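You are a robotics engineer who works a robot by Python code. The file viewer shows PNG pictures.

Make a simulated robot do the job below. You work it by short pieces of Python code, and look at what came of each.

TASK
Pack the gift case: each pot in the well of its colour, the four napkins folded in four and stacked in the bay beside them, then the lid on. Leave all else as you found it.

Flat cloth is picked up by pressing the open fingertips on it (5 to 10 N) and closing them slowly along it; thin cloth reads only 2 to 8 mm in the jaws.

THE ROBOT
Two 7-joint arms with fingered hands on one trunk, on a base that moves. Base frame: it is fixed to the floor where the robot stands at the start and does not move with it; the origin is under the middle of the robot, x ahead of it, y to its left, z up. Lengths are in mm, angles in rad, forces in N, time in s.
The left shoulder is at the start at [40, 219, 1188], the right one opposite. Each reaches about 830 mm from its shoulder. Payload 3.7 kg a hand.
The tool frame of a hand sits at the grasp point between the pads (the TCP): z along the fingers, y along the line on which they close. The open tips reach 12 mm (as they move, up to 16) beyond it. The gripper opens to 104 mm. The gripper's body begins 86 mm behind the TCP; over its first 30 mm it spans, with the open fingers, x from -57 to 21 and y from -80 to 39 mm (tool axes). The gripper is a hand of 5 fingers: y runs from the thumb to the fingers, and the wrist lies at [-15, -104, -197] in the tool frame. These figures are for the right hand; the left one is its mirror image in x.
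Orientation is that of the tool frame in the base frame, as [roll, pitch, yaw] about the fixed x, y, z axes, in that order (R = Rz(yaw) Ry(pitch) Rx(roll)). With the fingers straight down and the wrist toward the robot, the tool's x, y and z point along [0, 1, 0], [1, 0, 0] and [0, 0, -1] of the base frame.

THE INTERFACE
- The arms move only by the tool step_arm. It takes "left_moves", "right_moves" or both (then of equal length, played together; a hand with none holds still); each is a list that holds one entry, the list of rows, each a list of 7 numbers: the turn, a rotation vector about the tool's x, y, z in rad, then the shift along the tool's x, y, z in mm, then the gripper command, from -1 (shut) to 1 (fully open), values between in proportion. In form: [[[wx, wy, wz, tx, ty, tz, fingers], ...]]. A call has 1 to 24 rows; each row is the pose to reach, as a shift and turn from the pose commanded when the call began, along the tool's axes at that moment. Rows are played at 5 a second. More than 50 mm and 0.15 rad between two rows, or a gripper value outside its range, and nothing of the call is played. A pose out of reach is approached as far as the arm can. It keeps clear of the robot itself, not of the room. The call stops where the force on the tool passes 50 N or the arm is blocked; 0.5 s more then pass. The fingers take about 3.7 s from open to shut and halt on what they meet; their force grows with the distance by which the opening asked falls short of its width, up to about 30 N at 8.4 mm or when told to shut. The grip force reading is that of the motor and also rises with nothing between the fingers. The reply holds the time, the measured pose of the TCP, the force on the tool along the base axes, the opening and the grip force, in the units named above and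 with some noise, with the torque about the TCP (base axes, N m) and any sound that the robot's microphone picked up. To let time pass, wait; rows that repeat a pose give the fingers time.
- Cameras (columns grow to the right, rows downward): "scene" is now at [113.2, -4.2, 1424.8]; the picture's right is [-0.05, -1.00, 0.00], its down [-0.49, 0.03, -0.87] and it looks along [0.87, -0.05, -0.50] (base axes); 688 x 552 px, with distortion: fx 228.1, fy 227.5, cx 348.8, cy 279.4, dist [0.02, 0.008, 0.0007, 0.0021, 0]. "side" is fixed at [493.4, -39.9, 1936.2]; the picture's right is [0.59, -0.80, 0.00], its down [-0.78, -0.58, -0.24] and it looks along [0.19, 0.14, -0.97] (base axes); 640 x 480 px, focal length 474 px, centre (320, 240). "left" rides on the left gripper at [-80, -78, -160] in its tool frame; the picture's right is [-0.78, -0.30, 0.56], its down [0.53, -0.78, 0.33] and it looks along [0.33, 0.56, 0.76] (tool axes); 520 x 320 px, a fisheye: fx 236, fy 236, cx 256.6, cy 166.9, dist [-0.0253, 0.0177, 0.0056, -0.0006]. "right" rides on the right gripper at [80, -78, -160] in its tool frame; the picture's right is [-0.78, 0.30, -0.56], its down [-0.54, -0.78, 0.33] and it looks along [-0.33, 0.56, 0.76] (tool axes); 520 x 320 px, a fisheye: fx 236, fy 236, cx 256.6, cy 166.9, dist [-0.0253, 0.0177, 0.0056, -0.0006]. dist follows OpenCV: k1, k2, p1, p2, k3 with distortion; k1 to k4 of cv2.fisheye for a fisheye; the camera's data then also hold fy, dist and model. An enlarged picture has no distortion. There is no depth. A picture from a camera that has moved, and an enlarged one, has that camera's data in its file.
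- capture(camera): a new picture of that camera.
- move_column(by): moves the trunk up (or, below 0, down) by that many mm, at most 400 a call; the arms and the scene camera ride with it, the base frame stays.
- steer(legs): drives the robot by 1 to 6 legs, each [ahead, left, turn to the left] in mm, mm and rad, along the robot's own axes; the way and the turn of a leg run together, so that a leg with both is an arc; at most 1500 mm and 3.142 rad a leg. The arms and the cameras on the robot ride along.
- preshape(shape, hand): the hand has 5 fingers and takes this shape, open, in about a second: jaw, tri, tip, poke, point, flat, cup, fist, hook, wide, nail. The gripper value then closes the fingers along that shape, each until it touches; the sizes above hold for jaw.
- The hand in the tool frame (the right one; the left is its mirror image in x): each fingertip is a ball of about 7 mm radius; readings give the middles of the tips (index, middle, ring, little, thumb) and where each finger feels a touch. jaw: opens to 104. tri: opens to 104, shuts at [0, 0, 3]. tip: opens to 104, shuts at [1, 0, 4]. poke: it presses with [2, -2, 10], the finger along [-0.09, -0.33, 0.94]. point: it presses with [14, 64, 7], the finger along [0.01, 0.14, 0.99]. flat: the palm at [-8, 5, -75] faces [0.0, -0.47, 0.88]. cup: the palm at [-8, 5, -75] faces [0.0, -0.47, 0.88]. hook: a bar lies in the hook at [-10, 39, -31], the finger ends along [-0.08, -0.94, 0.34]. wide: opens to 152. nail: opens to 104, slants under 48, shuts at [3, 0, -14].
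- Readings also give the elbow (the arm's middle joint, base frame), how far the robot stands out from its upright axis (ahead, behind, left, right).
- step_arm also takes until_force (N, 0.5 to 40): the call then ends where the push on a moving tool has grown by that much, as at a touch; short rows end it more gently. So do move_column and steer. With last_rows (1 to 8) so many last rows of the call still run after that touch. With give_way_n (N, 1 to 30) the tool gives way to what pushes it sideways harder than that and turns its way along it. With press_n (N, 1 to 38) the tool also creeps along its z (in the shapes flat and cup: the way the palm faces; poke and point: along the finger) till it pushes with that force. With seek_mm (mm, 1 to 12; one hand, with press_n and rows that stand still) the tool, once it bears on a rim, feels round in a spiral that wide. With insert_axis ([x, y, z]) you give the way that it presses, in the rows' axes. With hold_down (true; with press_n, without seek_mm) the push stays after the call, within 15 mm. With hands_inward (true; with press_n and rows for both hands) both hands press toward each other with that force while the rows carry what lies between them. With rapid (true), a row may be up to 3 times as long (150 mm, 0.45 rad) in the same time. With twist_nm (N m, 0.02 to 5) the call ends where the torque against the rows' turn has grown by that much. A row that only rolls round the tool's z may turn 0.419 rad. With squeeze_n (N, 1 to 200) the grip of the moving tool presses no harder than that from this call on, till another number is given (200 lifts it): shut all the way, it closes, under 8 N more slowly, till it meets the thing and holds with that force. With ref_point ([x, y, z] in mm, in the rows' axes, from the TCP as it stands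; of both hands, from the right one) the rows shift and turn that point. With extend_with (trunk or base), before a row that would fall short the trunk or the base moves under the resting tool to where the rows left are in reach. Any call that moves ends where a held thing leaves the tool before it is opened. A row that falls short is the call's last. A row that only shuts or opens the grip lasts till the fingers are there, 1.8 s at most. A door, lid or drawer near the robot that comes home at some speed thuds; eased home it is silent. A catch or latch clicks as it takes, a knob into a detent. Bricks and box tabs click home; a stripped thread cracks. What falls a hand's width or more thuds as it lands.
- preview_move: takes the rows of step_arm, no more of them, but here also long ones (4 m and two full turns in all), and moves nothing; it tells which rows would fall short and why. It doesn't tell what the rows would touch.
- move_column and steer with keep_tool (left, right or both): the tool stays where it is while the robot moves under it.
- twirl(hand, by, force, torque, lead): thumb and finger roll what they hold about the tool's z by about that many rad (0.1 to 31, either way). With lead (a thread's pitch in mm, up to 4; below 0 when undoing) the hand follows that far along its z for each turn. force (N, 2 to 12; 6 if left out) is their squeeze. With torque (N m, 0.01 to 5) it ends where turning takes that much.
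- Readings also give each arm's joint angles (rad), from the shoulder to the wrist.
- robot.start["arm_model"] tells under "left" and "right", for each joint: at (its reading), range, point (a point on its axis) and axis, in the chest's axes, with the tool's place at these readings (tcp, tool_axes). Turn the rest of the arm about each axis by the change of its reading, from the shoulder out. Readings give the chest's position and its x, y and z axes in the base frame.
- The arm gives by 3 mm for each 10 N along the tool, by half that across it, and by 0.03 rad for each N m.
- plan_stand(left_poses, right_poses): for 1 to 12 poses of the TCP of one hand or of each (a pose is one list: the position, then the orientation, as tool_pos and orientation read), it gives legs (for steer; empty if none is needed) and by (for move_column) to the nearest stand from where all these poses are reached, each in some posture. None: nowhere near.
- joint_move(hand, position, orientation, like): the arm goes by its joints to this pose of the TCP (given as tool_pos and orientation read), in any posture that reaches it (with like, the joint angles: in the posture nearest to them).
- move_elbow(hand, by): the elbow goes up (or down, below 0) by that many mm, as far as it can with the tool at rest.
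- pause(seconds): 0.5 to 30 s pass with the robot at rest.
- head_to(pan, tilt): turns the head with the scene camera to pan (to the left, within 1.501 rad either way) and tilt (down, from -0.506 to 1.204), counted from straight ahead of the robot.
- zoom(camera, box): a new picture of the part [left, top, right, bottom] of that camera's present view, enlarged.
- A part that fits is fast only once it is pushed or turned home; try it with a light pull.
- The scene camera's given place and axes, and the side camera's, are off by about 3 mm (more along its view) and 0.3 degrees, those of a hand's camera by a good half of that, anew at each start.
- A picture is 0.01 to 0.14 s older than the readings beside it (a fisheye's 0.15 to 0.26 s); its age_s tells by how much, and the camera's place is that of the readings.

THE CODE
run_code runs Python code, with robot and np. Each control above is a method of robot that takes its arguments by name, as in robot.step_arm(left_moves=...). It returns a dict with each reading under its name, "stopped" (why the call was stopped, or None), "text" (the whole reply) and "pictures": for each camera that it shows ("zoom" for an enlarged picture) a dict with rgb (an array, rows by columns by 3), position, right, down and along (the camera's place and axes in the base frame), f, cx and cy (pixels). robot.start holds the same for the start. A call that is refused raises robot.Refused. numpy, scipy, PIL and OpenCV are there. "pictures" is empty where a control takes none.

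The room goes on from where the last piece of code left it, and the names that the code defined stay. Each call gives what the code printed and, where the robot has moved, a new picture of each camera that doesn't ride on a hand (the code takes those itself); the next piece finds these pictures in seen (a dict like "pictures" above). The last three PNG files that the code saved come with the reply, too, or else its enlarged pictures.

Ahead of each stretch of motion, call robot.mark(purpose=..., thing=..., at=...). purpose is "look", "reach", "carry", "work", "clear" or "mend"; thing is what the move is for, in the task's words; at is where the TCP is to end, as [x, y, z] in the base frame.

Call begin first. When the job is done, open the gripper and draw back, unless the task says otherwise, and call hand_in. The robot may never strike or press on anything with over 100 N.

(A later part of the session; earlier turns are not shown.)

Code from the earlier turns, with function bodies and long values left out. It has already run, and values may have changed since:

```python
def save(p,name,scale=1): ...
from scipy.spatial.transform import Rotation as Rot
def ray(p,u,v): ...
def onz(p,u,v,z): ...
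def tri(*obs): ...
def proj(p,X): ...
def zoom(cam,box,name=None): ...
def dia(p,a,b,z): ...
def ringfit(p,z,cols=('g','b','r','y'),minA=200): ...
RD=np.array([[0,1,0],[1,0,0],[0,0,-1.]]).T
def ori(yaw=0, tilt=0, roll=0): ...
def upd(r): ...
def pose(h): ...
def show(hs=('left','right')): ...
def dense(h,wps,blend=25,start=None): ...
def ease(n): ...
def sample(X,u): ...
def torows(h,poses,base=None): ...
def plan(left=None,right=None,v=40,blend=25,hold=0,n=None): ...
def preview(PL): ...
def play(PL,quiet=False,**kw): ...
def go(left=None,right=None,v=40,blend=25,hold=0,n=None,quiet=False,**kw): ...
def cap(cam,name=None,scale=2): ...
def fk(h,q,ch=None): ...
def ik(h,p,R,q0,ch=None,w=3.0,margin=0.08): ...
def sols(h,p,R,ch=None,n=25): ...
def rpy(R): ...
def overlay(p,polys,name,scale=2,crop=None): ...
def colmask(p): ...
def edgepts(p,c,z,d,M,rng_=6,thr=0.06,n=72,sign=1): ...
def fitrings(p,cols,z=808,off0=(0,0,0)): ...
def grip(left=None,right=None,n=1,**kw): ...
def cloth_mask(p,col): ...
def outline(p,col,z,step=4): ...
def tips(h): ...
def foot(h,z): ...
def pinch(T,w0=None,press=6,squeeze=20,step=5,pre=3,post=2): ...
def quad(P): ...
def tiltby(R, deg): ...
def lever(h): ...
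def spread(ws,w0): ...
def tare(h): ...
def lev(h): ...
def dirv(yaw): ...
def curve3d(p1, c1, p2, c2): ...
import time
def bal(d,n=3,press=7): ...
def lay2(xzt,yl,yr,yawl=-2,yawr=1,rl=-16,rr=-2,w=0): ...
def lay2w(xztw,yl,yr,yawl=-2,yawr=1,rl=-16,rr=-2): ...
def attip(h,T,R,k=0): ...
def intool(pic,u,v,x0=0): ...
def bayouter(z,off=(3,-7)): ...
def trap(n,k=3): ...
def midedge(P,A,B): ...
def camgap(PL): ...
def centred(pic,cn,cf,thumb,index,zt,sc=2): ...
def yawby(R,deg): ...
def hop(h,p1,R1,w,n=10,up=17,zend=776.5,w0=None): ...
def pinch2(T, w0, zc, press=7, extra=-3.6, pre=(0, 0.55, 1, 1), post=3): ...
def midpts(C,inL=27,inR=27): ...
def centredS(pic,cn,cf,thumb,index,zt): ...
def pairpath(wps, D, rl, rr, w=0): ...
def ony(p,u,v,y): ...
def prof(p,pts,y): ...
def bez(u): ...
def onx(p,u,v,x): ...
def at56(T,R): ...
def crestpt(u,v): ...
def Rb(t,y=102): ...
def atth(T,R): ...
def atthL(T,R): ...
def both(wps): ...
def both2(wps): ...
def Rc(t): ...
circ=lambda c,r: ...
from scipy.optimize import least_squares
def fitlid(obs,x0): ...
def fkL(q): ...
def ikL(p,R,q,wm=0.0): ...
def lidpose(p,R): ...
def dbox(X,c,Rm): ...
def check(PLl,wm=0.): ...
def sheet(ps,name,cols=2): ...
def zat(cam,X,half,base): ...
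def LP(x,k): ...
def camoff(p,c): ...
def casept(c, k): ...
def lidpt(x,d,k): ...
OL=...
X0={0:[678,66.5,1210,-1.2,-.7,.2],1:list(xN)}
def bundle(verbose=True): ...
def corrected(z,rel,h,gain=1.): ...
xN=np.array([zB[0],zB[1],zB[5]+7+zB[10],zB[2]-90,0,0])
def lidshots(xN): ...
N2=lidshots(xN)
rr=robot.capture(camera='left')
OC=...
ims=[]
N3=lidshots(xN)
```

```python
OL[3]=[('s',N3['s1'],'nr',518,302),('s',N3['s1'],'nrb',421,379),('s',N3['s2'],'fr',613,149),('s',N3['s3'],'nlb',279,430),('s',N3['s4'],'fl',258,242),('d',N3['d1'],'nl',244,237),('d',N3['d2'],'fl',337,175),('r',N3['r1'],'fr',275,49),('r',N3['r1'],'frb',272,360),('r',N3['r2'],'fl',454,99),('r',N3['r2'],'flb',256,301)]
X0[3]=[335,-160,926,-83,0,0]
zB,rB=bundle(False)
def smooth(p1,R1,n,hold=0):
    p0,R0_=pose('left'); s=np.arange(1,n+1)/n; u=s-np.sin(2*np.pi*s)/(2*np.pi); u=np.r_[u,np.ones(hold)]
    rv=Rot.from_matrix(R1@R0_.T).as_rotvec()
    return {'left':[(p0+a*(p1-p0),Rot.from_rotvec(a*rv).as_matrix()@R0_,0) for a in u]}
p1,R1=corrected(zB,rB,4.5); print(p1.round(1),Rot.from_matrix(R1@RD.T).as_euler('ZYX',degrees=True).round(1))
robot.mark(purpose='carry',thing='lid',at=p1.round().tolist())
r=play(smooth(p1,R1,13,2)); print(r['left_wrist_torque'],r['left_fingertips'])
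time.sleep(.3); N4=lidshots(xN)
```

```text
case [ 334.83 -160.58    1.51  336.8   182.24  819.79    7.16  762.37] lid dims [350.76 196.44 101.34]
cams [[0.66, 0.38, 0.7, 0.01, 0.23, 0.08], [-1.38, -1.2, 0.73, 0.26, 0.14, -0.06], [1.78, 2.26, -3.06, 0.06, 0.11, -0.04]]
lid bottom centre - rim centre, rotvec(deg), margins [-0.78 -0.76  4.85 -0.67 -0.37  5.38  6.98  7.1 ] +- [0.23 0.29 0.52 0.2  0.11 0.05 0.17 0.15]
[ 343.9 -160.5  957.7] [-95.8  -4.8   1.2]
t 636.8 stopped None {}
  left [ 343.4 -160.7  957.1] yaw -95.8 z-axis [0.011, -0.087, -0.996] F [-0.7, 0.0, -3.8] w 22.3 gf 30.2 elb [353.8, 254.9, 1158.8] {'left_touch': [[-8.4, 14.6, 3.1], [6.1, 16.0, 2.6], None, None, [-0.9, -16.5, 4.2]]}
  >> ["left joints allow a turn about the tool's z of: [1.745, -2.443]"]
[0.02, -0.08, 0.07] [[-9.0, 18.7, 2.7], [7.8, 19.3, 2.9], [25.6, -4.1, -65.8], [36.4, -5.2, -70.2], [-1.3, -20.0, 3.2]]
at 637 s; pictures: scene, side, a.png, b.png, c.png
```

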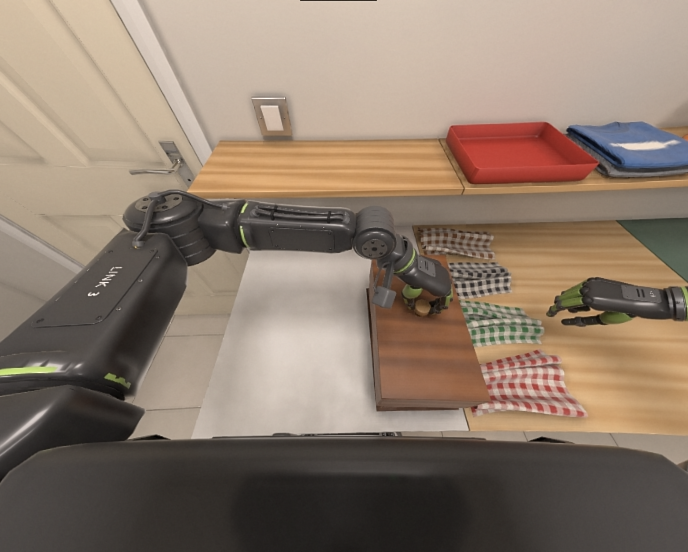

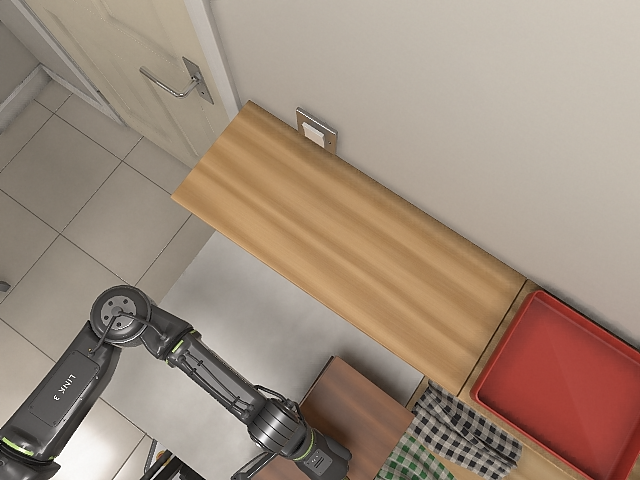

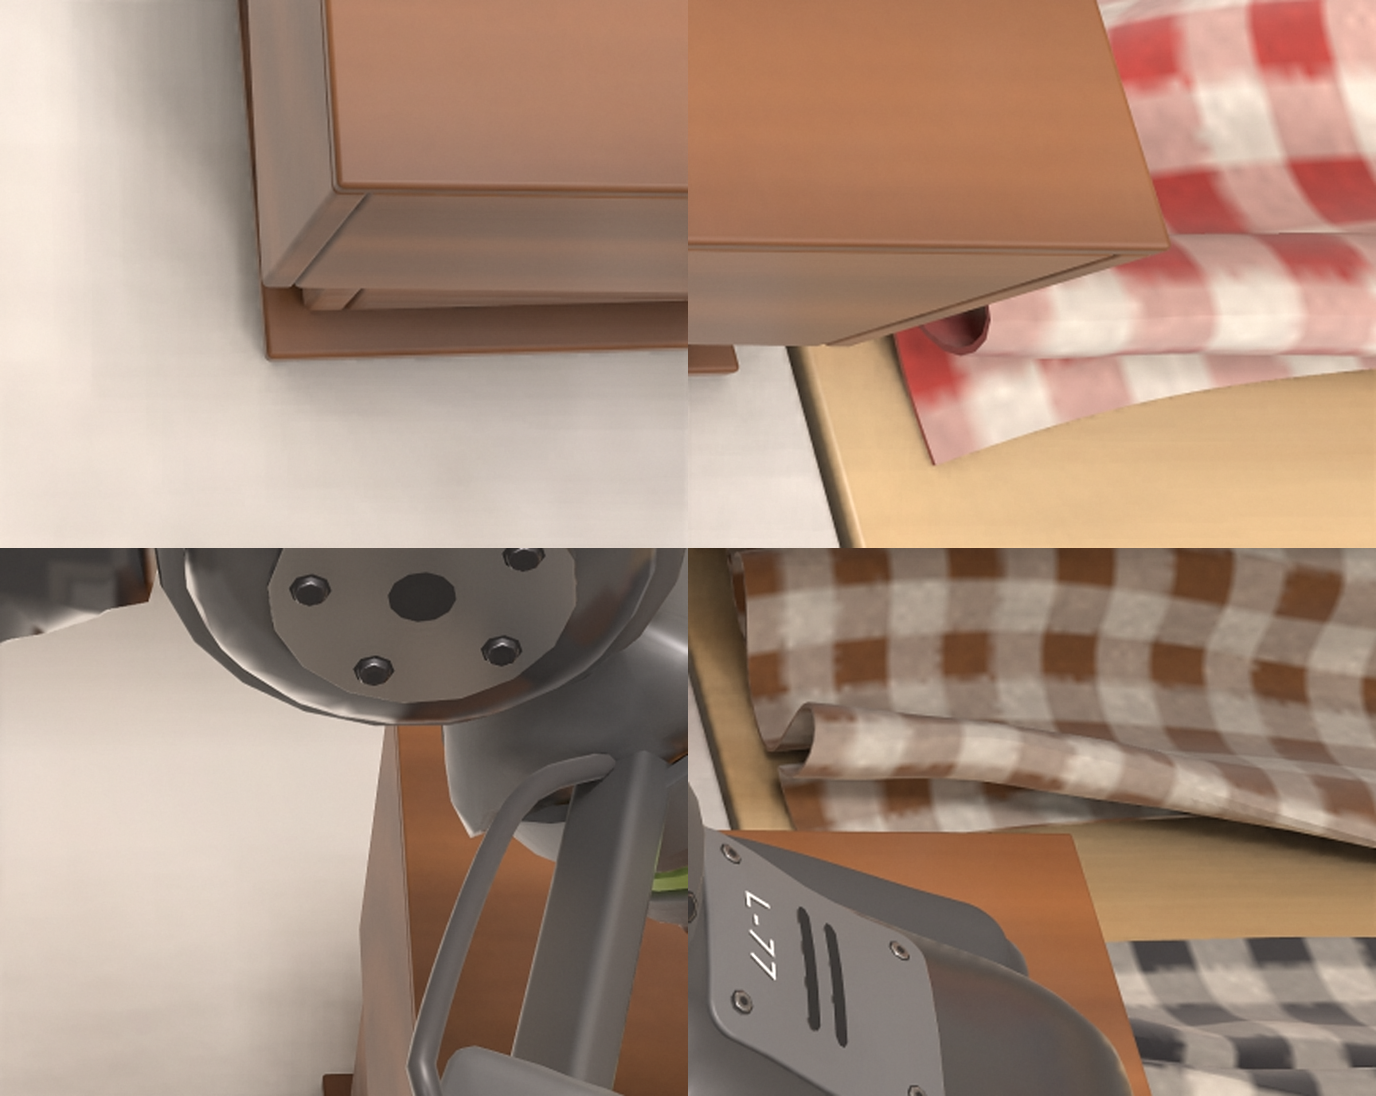

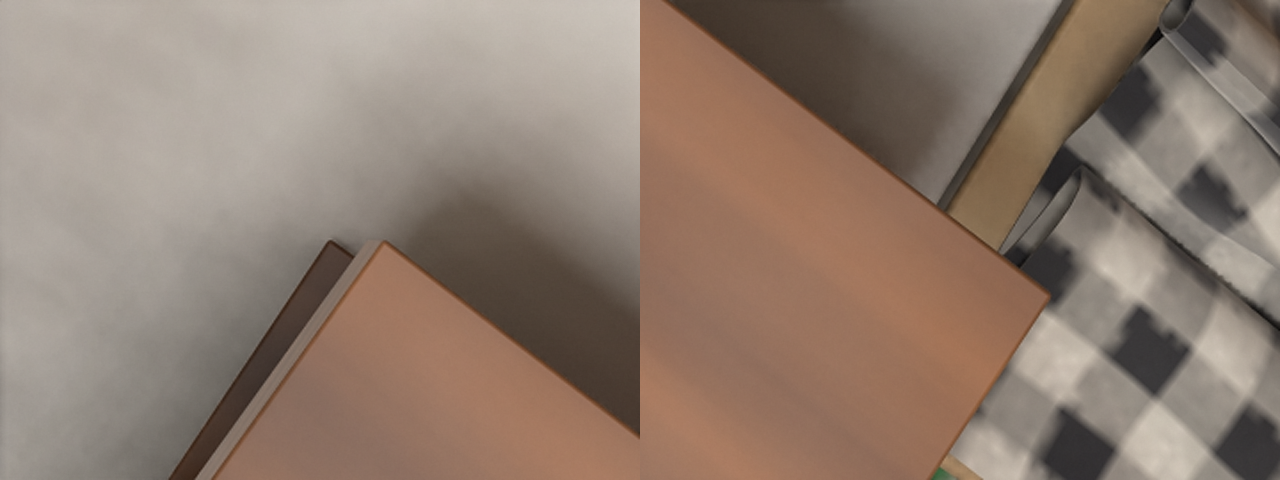

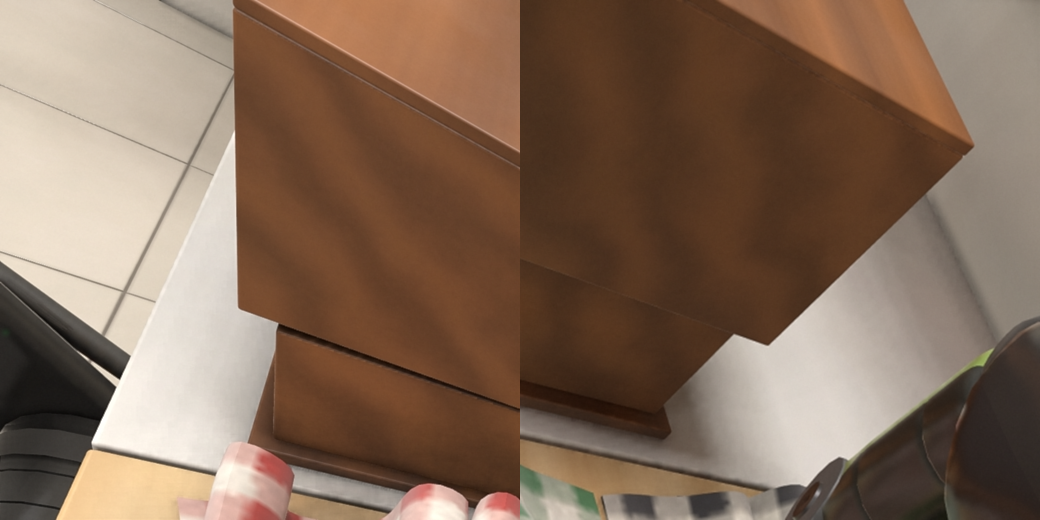

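```python
show(('left',))
OL[4]=[('s',N4['s1'],'nr',340,187),('s',N4['s1'],'nrb',264,288),('s',N4['s2'],'fr',482,246),('s',N4['s2'],'frb',163,346),('s',N4['s3'],'nlb',359,382),('s',N4['s4'],'fl',384,286),('d',N4['d1'],'nl',384,240),('d',N4['d1'],'nlb',368,238),('d',N4['d2'],'fl',411,296),('r',N4['r1'],'frb',238,307),('r',N4['r2'],'fl',454,145),('r',N4['r2'],'flb',248,346)]
X0[4]=[335,-160,926,-90,0,0]
zB,rB=bundle(True)
z_=zoom('scene',[365,370,505,425],'a.png'); z2=zat('side',LP(xN,'nl'),30,cap('side')); save(z2,'b.png')
```

```text
t 636.8 stopped None {}
  left [ 343.4 -160.7  957.1] yaw -95.8 z-axis [0.011, -0.087, -0.996] F [-0.7, 0.0, -3.8] w 22.3 gf 30.2 elb [353.8, 254.9, 1158.8] {'left_touch': [[-8.4, 14.6, 3.1], [6.1, 16.0, 2.6], None, None, [-0.9, -16.5, 4.2]]}
case [ 334.66 -160.86    1.51  336.33  182.01  820.84    7.14  763.58] lid dims [350.41 196.18 101.41]
cams [[0.53, 0.22, 0.87, -0.02, 0.21, 0.08], [-1.1, -1.1, 0.22, 0.23, 0.18, -0.05], [1.47, 2.55, -2.93, 0.14, 0.09, -0.09]]
[('r', 'foot_NR', [0.4, -1.9]), ('r', 'rim_NL', [-1.2, -2.3]), ('r', 'rim_FR', [0.0, 0.8]), ('s', '0nrb', [-0.8, 0.1]), ('d', '0fl', [-0.1, -1.3]), ('d', '0fr', [0.8, 0.9]), ('s', '1nr', [0.1, -1.4]), ('s', '1fr', [0.9, -0.2]), ('s', '1frb', [-0.7, -0.2]), ('s', '1nlb', [-0.1, 0.8]), ('r', '1frb', [-1.6, 0.8]), ('r', '1fr', [-3.6, -0.7]), ('r', '1nr', [-3.4, 1.1]), ('r', '4frb', [0.8, 0.0])]
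lid bottom centre - rim centre, rotvec(deg), margins [ 0.48  0.17  4.28  0.21 -0.01 -1.97  7.04  7.09] +- [0.2  0.22 0.48 0.18 0.11 0.05 0.16 0.14]
at 637 s; pictures: a.png, b.png
```

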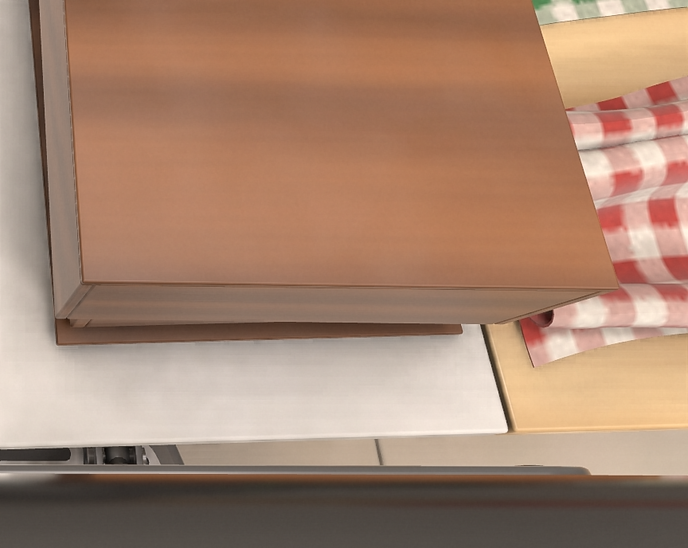

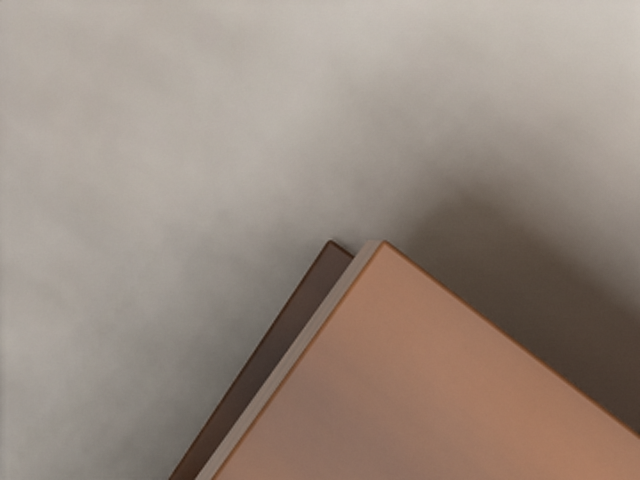

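```python
from scipy.ndimage import map_coordinates,gaussian_filter
def edgefit(x0,name=None,span=14,p=None):
    p=p or zoom('side',[290,340,430,470]); q=camoff(p,zB[17:23]); im=gaussian_filter(p['rgb'].astype(float),(0.8,0.8,0)); f=im[...,0]-im[...,2]
    x=np.array(x0,float); d=zB[8:11]
    for sp in (span,4):
        obs=[]
        for a,b,t0,t1 in (('nl','fl',.05,.95),('nl','nr',.02,.2),('fl','fr',.02,.25)):
            for t in np.linspace(t0,t1,25):
                X=lidpt(x,d,a)*(1-t)+lidpt(x,d,b)*t; uv=proj(q,X)[0]; e=proj(q,lidpt(x,d,b))[0]-proj(q,lidpt(x,d,a))[0]; e/=np.linalg.norm(e); n=np.array([e[1],-e[0]])
                if n@(uv-proj(q,x[:3])[0])<0: n=-n
                s=np.arange(-sp,sp+.01,.25); P_=uv+s[:,None]*n; g=-np.gradient(map_coordinates(f,[P_[:,1],P_[:,0]],order=1,mode='nearest'))
                obs.append((a,b,t,P_[g.argmax()],n))
        def res(y):
            xx=np.r_[y[:2],x[2],y[2],x[4:]]
            return np.array([(proj(q,lidpt(xx,d,a)*(1-t)+lidpt(xx,d,b)*t)[0]-P_)@n for a,b,t,P_,n in obs])
        s=least_squares(res,[x[0],x[1],x[3]],loss='cauchy',f_scale=1.); x[[0,1,3]]=s.x
    if name: overlay(q,[np.linspace(lidpt(x,d,a),lidpt(x,d,b),40) for a,b in (('nl','fl'),('nl','nr'),('fl','fr'))],name,scale=1)
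    return np.array([x[0]-zB[0],x[1]-zB[1],x[3]+90-zB[2]]),np.median(np.abs(s.fun)),x
e0,md,x4=edgefit(X0[4]); print('edge measure now',e0.round(2),md,'bundle top',(np.array(X0[4])[[0,1,3]]-[zB[0],zB[1],zB[2]-90]).round(2))
EB=e0-(np.array(X0[4])[[0,1,3]]-[zB[0],zB[1],zB[2]-90])
rel=rB.copy(); rel[:2]=0; rel[3:5]=0
p1,R1=corrected(zB,rel,3.0,gain=.9); print(p1.round(1))
robot.mark(purpose='carry',thing='lid',at=p1.round().tolist())
r=play(smooth(p1,R1,9,1))
xg=np.array(X0[4]); xg[3]=zB[2]-90; xg[2]-=1.3
e,md,_=edgefit(xg,span=20); print(r['time_s'],(e-EB).round(2),md)
r=upd(robot.pause(seconds=0.5)); e,md,_=edgefit(xg,'a.png',span=20); print(r['time_s'],(e-EB).round(2),md,r['left_mean force'],r['left_tool_pos'])
```

```text
edge measure now [ 0.78 -0.   -1.93] 0.4539395368179531 bundle top [ 0.46 -0.2  -1.97]
[ 343.4 -160.7  955.8]
t 638.9 stopped None {}
  left [ 344.  -161.1  956.6] yaw -94.3 z-axis [0.009, -0.091, -0.996] F [-0.5, 0.0, -3.9] w 22.3 gf 30.3 elb [354.1, 256.1, 1157.9] {'left_touch': [[-7.3, 15.1, 4.0], [6.5, 15.6, 3.2], None, None, [-0.8, -16.1, 2.6]]}
  >> ["left joints allow a turn about the tool's z of: [1.92, -2.443]"]
638.9 [ 0.95 -0.67 -0.97] 0.45535835320640344
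639.4 [ 0.98 -0.67 -1.  ] 0.48914447965853763 [-0.52, -0.01, -3.81] [344.1, -161.1, 956.6]
at 639 s; pictures: scene, side, a.png
```

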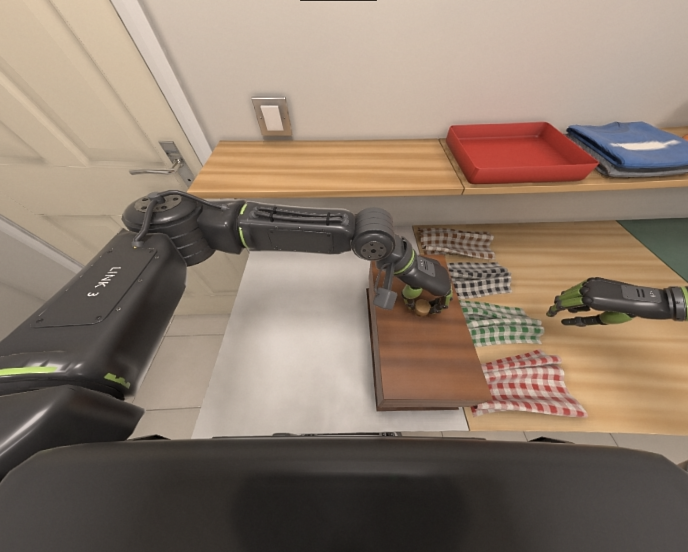

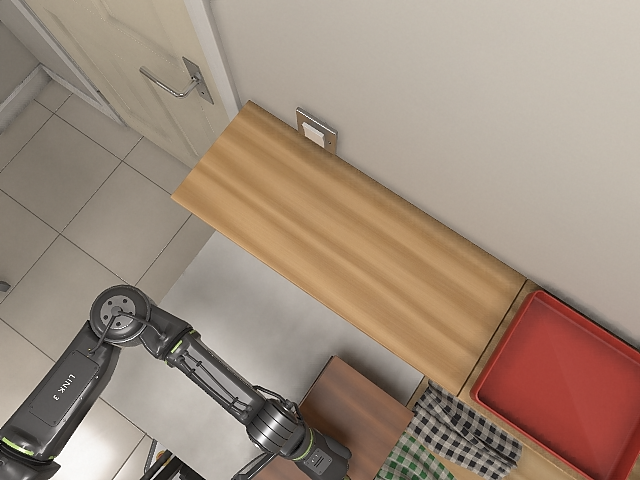

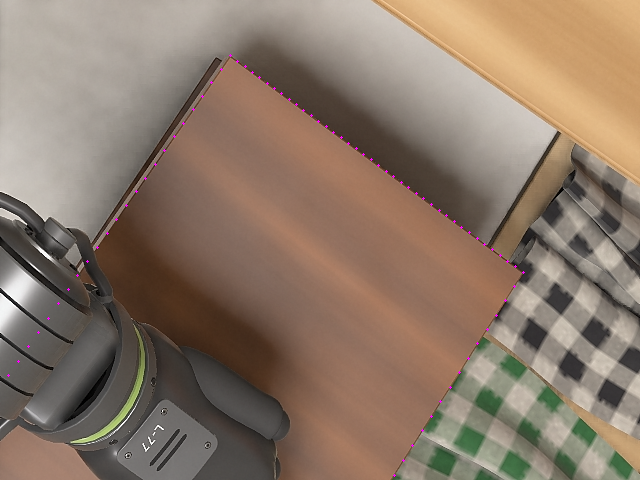

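```python
p,R=pose('left')
robot.mark(purpose='carry',thing='lid',at=[343,-161,900])
r=play(smooth(p+[-1.0,0.5,-1.5],yawby(R,1.1),7,1))
xg[2]=X0[4][2]+r['left_tool_pos'][2]-957.1
e,md,_=edgefit(xg,span=14); e=e-EB; print(r['time_s'],e.round(2),md)
if abs(e[2])<0.4 and abs(e[0])<1.2 and abs(e[1]+0.35)<1.0:
    p,R=pose('left')
    r=play({'left':[(p+[0,0,-d],R,0) for d in (1.5,3,4.5,6,8,10,13,16)]},until_force=3.0)
    print(r['left_wrist_torque'])
time.sleep(.3)
zoom('scene',[365,370,505,425],'a.png'); zoom('right',[50,10,330,170],'b.png')
```

```text
t 641.3 stopped None {}
  left [ 343.  -160.3  954.7] yaw -93.3 z-axis [0.018, -0.089, -0.996] F [-0.7, -0.4, -3.9] w 22.0 gf 30.0 elb [354.1, 256.1, 1158.9] {'left_touch': [[-7.7, 15.1, 4.6], [6.0, 15.7, 4.6], None, None, [-1.1, -14.8, 2.6]]}
  >> ["left joints allow a turn about the tool's z of: [1.92, -2.443]"]
641.3 [-0.8   0.37  0.25] 0.21458602326707973
t 643.4 stopped None {}
  left [ 342.8 -159.8  939. ] yaw -93.0 z-axis [0.016, -0.088, -0.996] F [0.1, -0.4, -4.3] w 21.8 gf 29.8 elb [353.1, 257.0, 1149.1] {'left_touch': [[-8.2, 14.9, 3.8], [6.2, 15.4, 3.4], None, None, [-0.4, -15.0, 2.9]]}
  >> ["left joints allow a turn about the tool's z of: [1.92, -2.443]"]
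[-0.03, -0.02, -0.05]
at 643 s; pictures: scene, side, a.png, b.png
```

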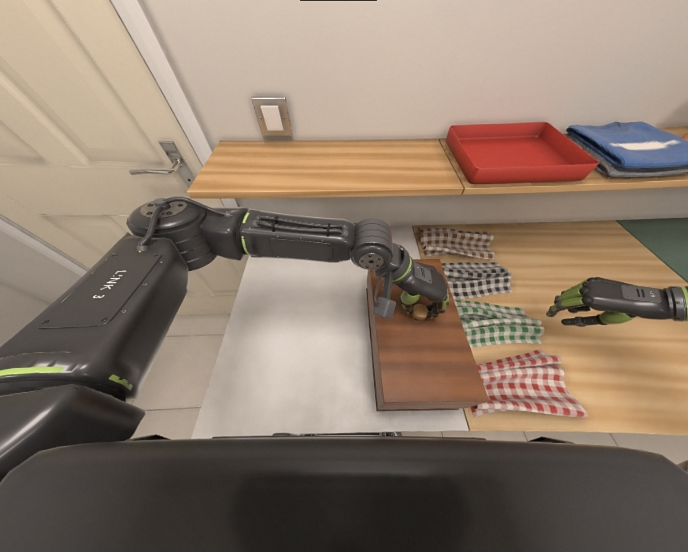

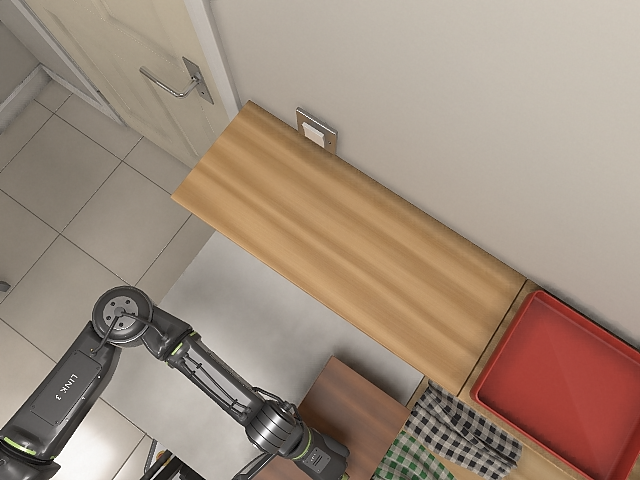

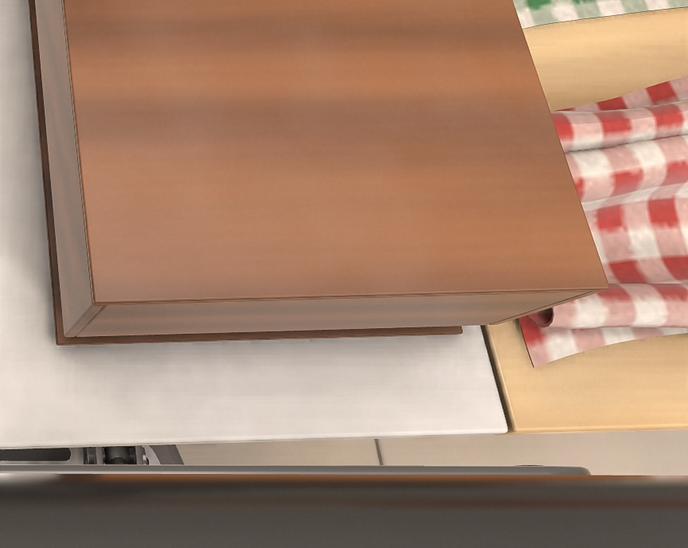

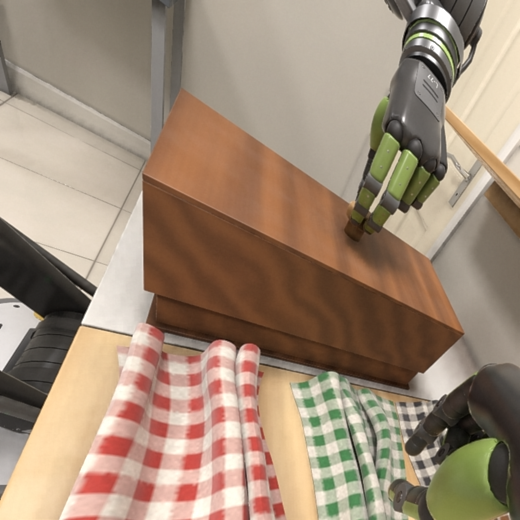

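```python
p,R=pose('left')
robot.mark(purpose='carry',thing='lid',at=[343,-160,895])
r=play({'left':[(p+[0,0,-d],R,0) for d in (4,9,14,19,24,29,34,38,41,43.5,46,48,50)]},until_force=8.0)
print(r['left_wrist_torque'],r['left_fingertips'])
time.sleep(.3)
zoom('scene',[365,370,505,425],'a.png'); zoom('right',[50,50,300,170],'b.png')
```

```text
t 646.4 stopped stopped in row 13 (left hand): the force on the tool changed by as much as was asked; the commanded pose now lies on the row's line, as far along as the tool got {}
  left [ 342.8 -160.1  896.7] yaw -93.0 z-axis [0.016, -0.09, -0.996] F [0.1, -0.1, -2.4] w 22.0 gf 29.9 elb [350.0, 254.1, 1125.9] {'left_touch': [[-7.9, 15.5, 4.1], [6.5, 15.6, 3.8], None, None, [-0.5, -14.6, 2.9]]}
  >> ["left joints allow a turn about the tool's z of: [1.92, -2.443]", "stopped in row 13 (left hand): the force on the tool changed by as much as was asked; the commanded pose now lies on the row's line, as far along as the tool got"]
[-0.09, 0.0, -0.04] [[-8.7, 19.6, 4.4], [9.1, 20.4, 3.5], [25.6, -4.1, -65.8], [36.4, -5.2, -70.2], [-0.8, -19.8, 2.4]]
at 646 s; pictures: scene, side, a.png, b.png
```

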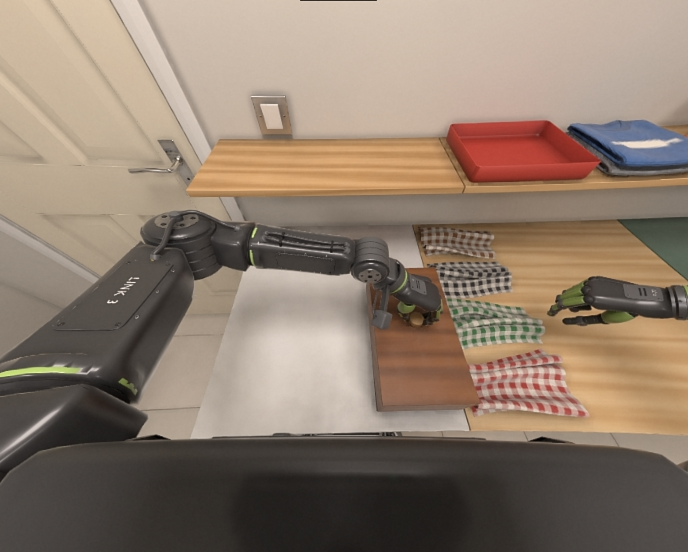

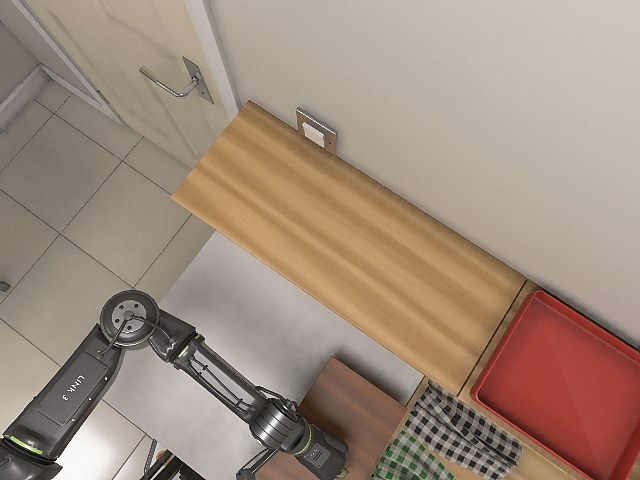

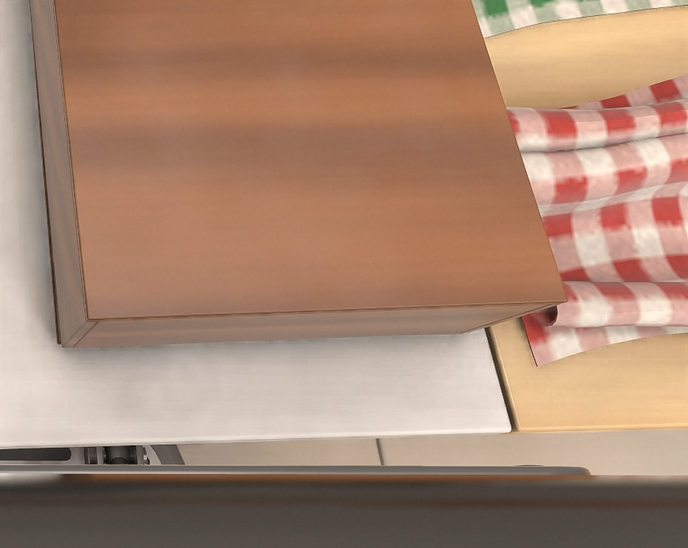

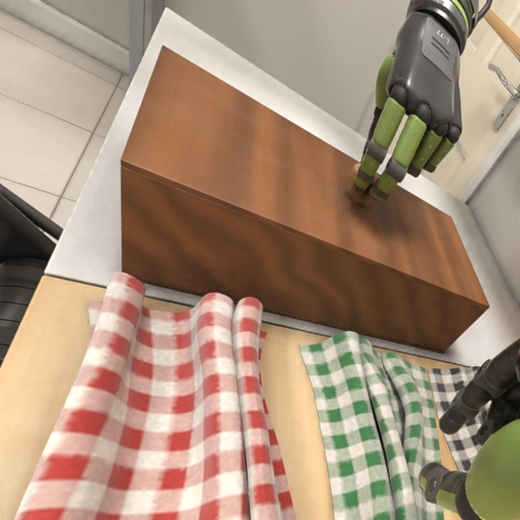

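```python
p,R=pose('left')
robot.mark(purpose='work',thing='lid',at=p.round().tolist())
dn=(R.T@np.array([0,0,-1.])).tolist()
r=upd(robot.step_arm(left_moves=[[[0,0,0,0,0,0,-1]]*6],press_n=18,insert_axis=dn))
print('\n'.join(l for l in r['text'].split('\n') if not l.startswith('right')))
time.sleep(.3)
a=zoom('right',[215,105,285,160]); b=zoom('right',[70,75,150,135]); sheet([a,b],'b.png')
c=zoom('scene',[365,390,405,420]); d=zoom('scene',[440,388,490,418]); e=zoom('scene',[355,262,395,302]); f=zat('side',casept(zB,'plate_FL'),22,cap('side')); sheet([c,d,e,f],'a.png')
```

```text
time_s: 647.8
left_tool_pos: [342.9, -161.0, 895.7]
left_orientation: [3.047, -0.024, -0.049]
left_ft_force: [0.4, 4.4, 12.6]
left_mean force: [0.24, 3.34, 10.61]
left_wrist_torque: [-0.06, 0.06, -0.07]
left_width: 22.6
left_grasp_force: 30.2
left_shape: tri
left_fingertips: [[-8.6, 19.6, 2.2], [8.0, 19.0, 2.9], [25.6, -4.1, -65.8], [36.4, -5.2, -70.2], [-0.3, -19.9, 2.2]]
left_touch: [[-7.5, 15.0, 2.9], [5.4, 15.4, 2.6], -, -, [-1.4, -15.2, 3.0]]
left_joint angles: [1.374, 0.169, -1.703, 1.747, 1.337, -0.703, -0.019]
left_elbow: [349.0, 253.0, 1123.9]
left joints allow a turn about the tool's z of: [1.745, -2.443]
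trunk travel left (down, up): [-426.0, 46.0]
robot x, y, heading: [-1.4, -1.4, 0.001]
stands out: [420.0, 330.0, 300.0, 680.0]
chest position: [0.4, -1.8, 1188.6]
chest axes: [[1.0, 0.0001, -0.0003], [-0.0001, 1.0, 0.0014], [0.0003, -0.0014, 1.0]]
head pan, tilt: [0.002, 0.948]
at 648 s; pictures: scene, side, b.png, a.png
```

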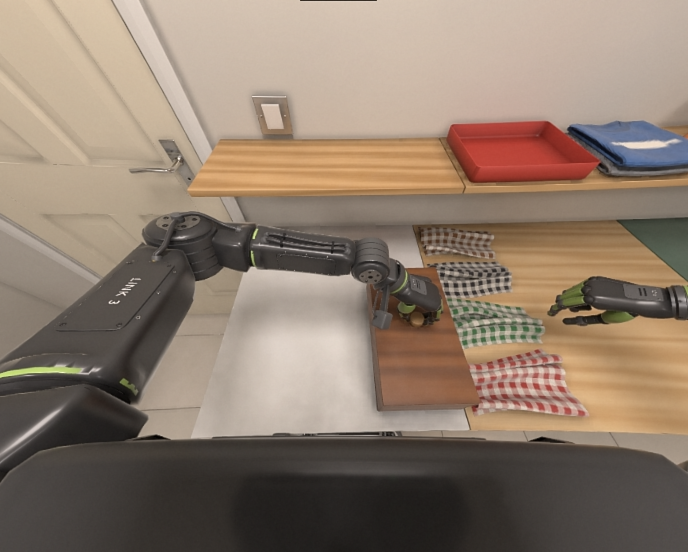

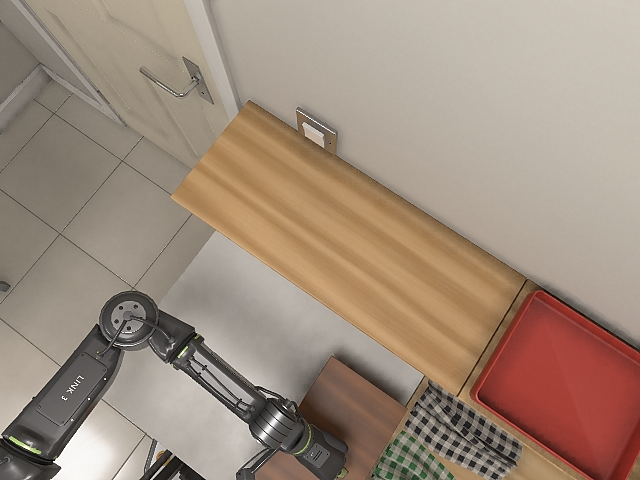

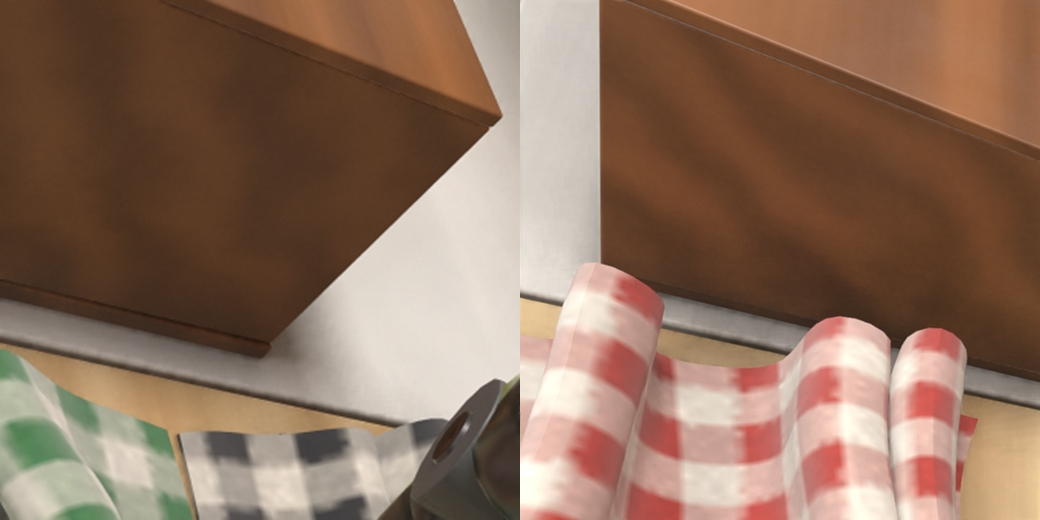

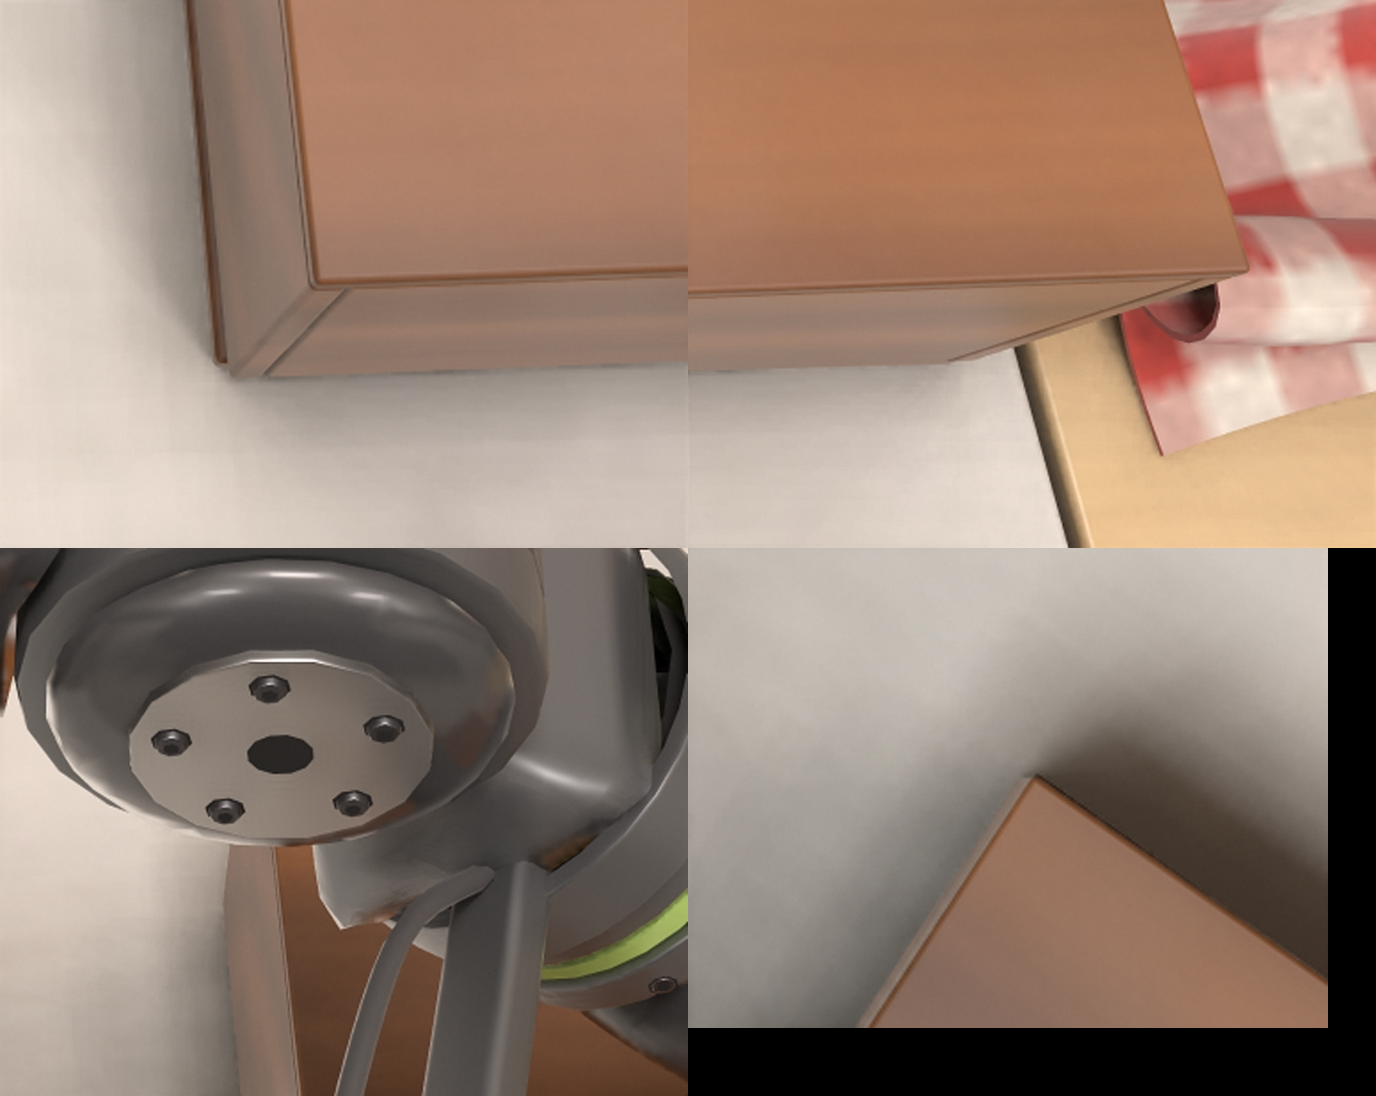

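```python
OL[5]=[('s',c,'nr',315,283),('s',c,'nrb',234,377),('s',d,'fr',562,270),('d',f,'nl',350,227),('r',a,'fl',503,116),('r',a,'flb',268,343)]
X0[5]=[335,-160,865,-88.5,0,0]
zB,rB=bundle(False); gap=rB[2]+zB[5]-zB[7]; print('gap to plate',gap.round(2))
if abs(gap)<2 and np.abs(rB[3:5]).max()<0.8:
    p,R=pose('left')
    robot.mark(purpose='clear',thing='lid',at=[320,60,1010])
    # rows count from the commanded pose, which lies about 4 mm deeper after the press
    r=play({'left':[(p+[0,1,3.5],R,24),(p+[0,1,4],R,58)]}); 
    if r['left_width']<50: r=grip(left=58)
    show(('left',))
    p,R=pose('left')
    PL=plan(left=[(p+[0,0,45],R,58),(p+[-5,70,95],ori(-75,6),58),((325,70,1000),ori(-45,6),58)],v=40,blend=30)
    pv=preview(PL); print(pv[:30],len(PL['left']))
    if r['left_width']>48 and pv.startswith('every row'): r=play(PL)
    time.sleep(.3)
    g1=zoom('scene',[345,245,500,425],'a.png'); g2=zoom('side',[240,340,430,480],'b.png'); g3=zoom('right',[50,30,310,170],'c.png')
```

```text
case [ 334.61 -160.96    1.51  336.31  182.    820.89    7.13  763.65] lid dims [350.42 196.13 101.52]
cams [[0.48, 0.21, 0.87, -0.03, 0.2, 0.08], [-1.0, -1.09, 0.21, 0.23, 0.19, -0.04], [1.37, 2.53, -2.91, 0.13, 0.08, -0.1]]
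lid bottom centre - rim centre, rotvec(deg), margins [ -0.93  -1.   -56.9   -0.23   0.16   0.54   7.06   7.06] +- [0.32 0.36 0.73 0.23 0.16 0.07 0.15 0.14]
gap to plate 0.35
t 649.3 stopped None {}
  left [ 342.8 -159.5  890.6] yaw -92.9 z-axis [0.017, -0.086, -0.996] F [0.0, 0.0, 0.3] w 58.0 gf 0.1 elb [349.0, 254.1, 1122.9] {}
  >> ["left joints allow a turn about the tool's z of: [1.92, -2.443]"]
t 649.3 stopped None {}
  left [ 342.8 -159.5  890.6] yaw -92.9 z-axis [0.017, -0.086, -0.996] F [0.0, 0.0, 0.3] w 58.0 gf 0.1 elb [349.0, 254.1, 1122.9] {}
left hand would fall short: ro 10
at 649 s; pictures: scene, side, a.png, b.png, c.png
```

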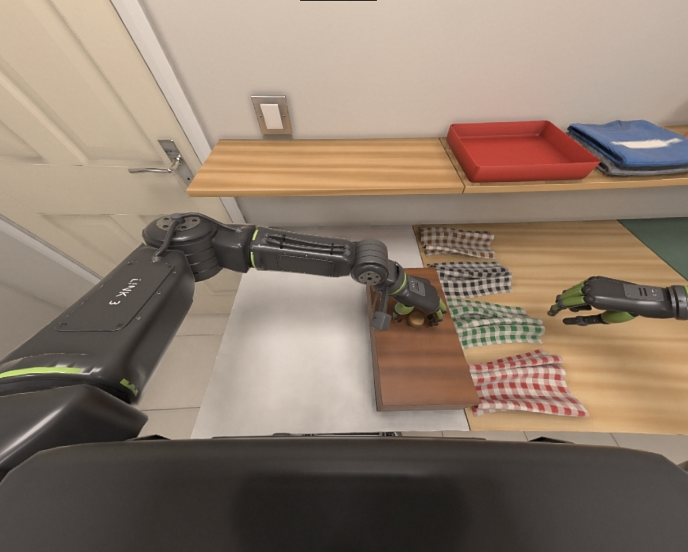

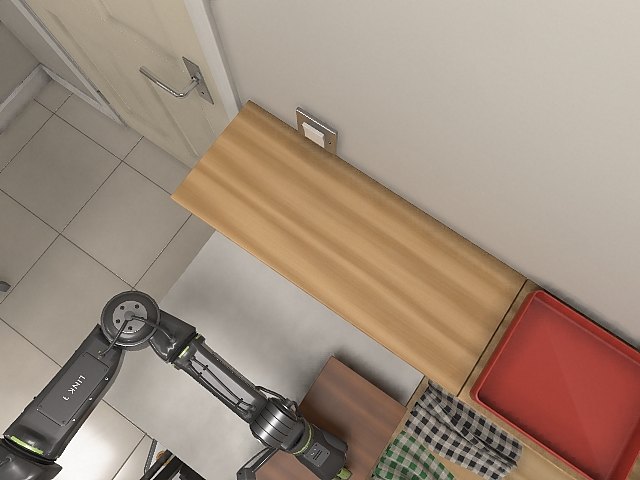

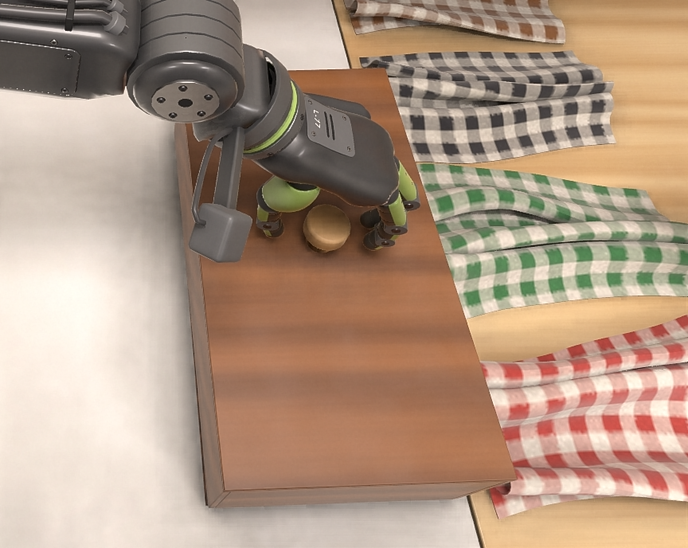

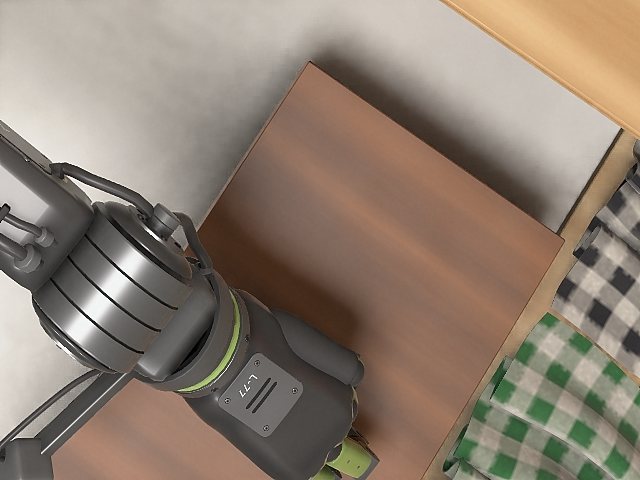

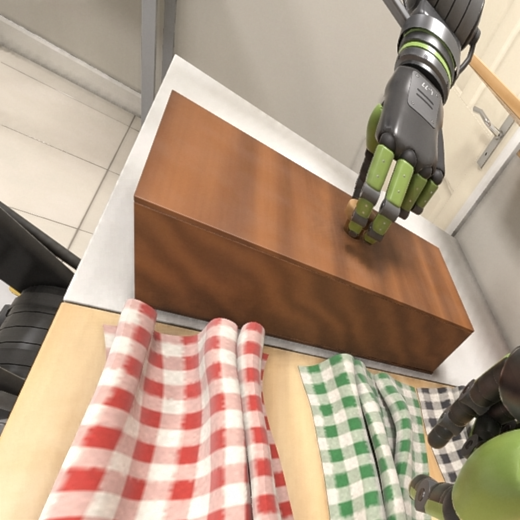

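```python
p,R=pose('left'); pr,Rr=pose('right')
PL=plan(left=[(p+[0,0,45],R,62),(p+[15,70,95],ori(-85,6),90),((390,50,1000),ori(-72,6),104)],right=[(pr,Rr,104)],v=40,blend=30)
pv=preview(PL); print(pv[:120],len(PL['left']))
if pv.startswith('every row'):
    robot.mark(purpose='clear',thing='lid',at=[390,50,1000])
    r=play(PL); time.sleep(.3)
    g1=zoom('scene',[345,245,500,425],'a.png'); g2=zoom('side',[240,340,430,480],'b.png'); cap('left','c.png')
```

```text
every row is in reach
left fingertips at the last pose, as now bent (base frame): [[394.0, 13.0, 1000.0], [411.0, 17.0,  9
t 651.6 stopped None {}
  left [ 390.3   50.1 1000. ] yaw -72.3 z-axis [0.029, -0.105, -0.994] F [0.2, 0.3, 0.0] w 97.7 gf 0.1 elb [258.9, 449.0, 1180.0] {}
  right [ 334.5 -480.2  914.8] yaw 61.7 z-axis [0.109, 0.214, -0.971] F [0.3, 0.5, 0.0] w 90.2 gf 0.0 elb [17.8, -536.2, 1196.1] {}
  >> ["left joints allow a turn about the tool's z of: [3.142, -2.618]", "right joints allow a turn about the tool's z of: [1.92, -1.92]"]
at 652 s; pictures: scene, side, a.png, b.png, c.png
```

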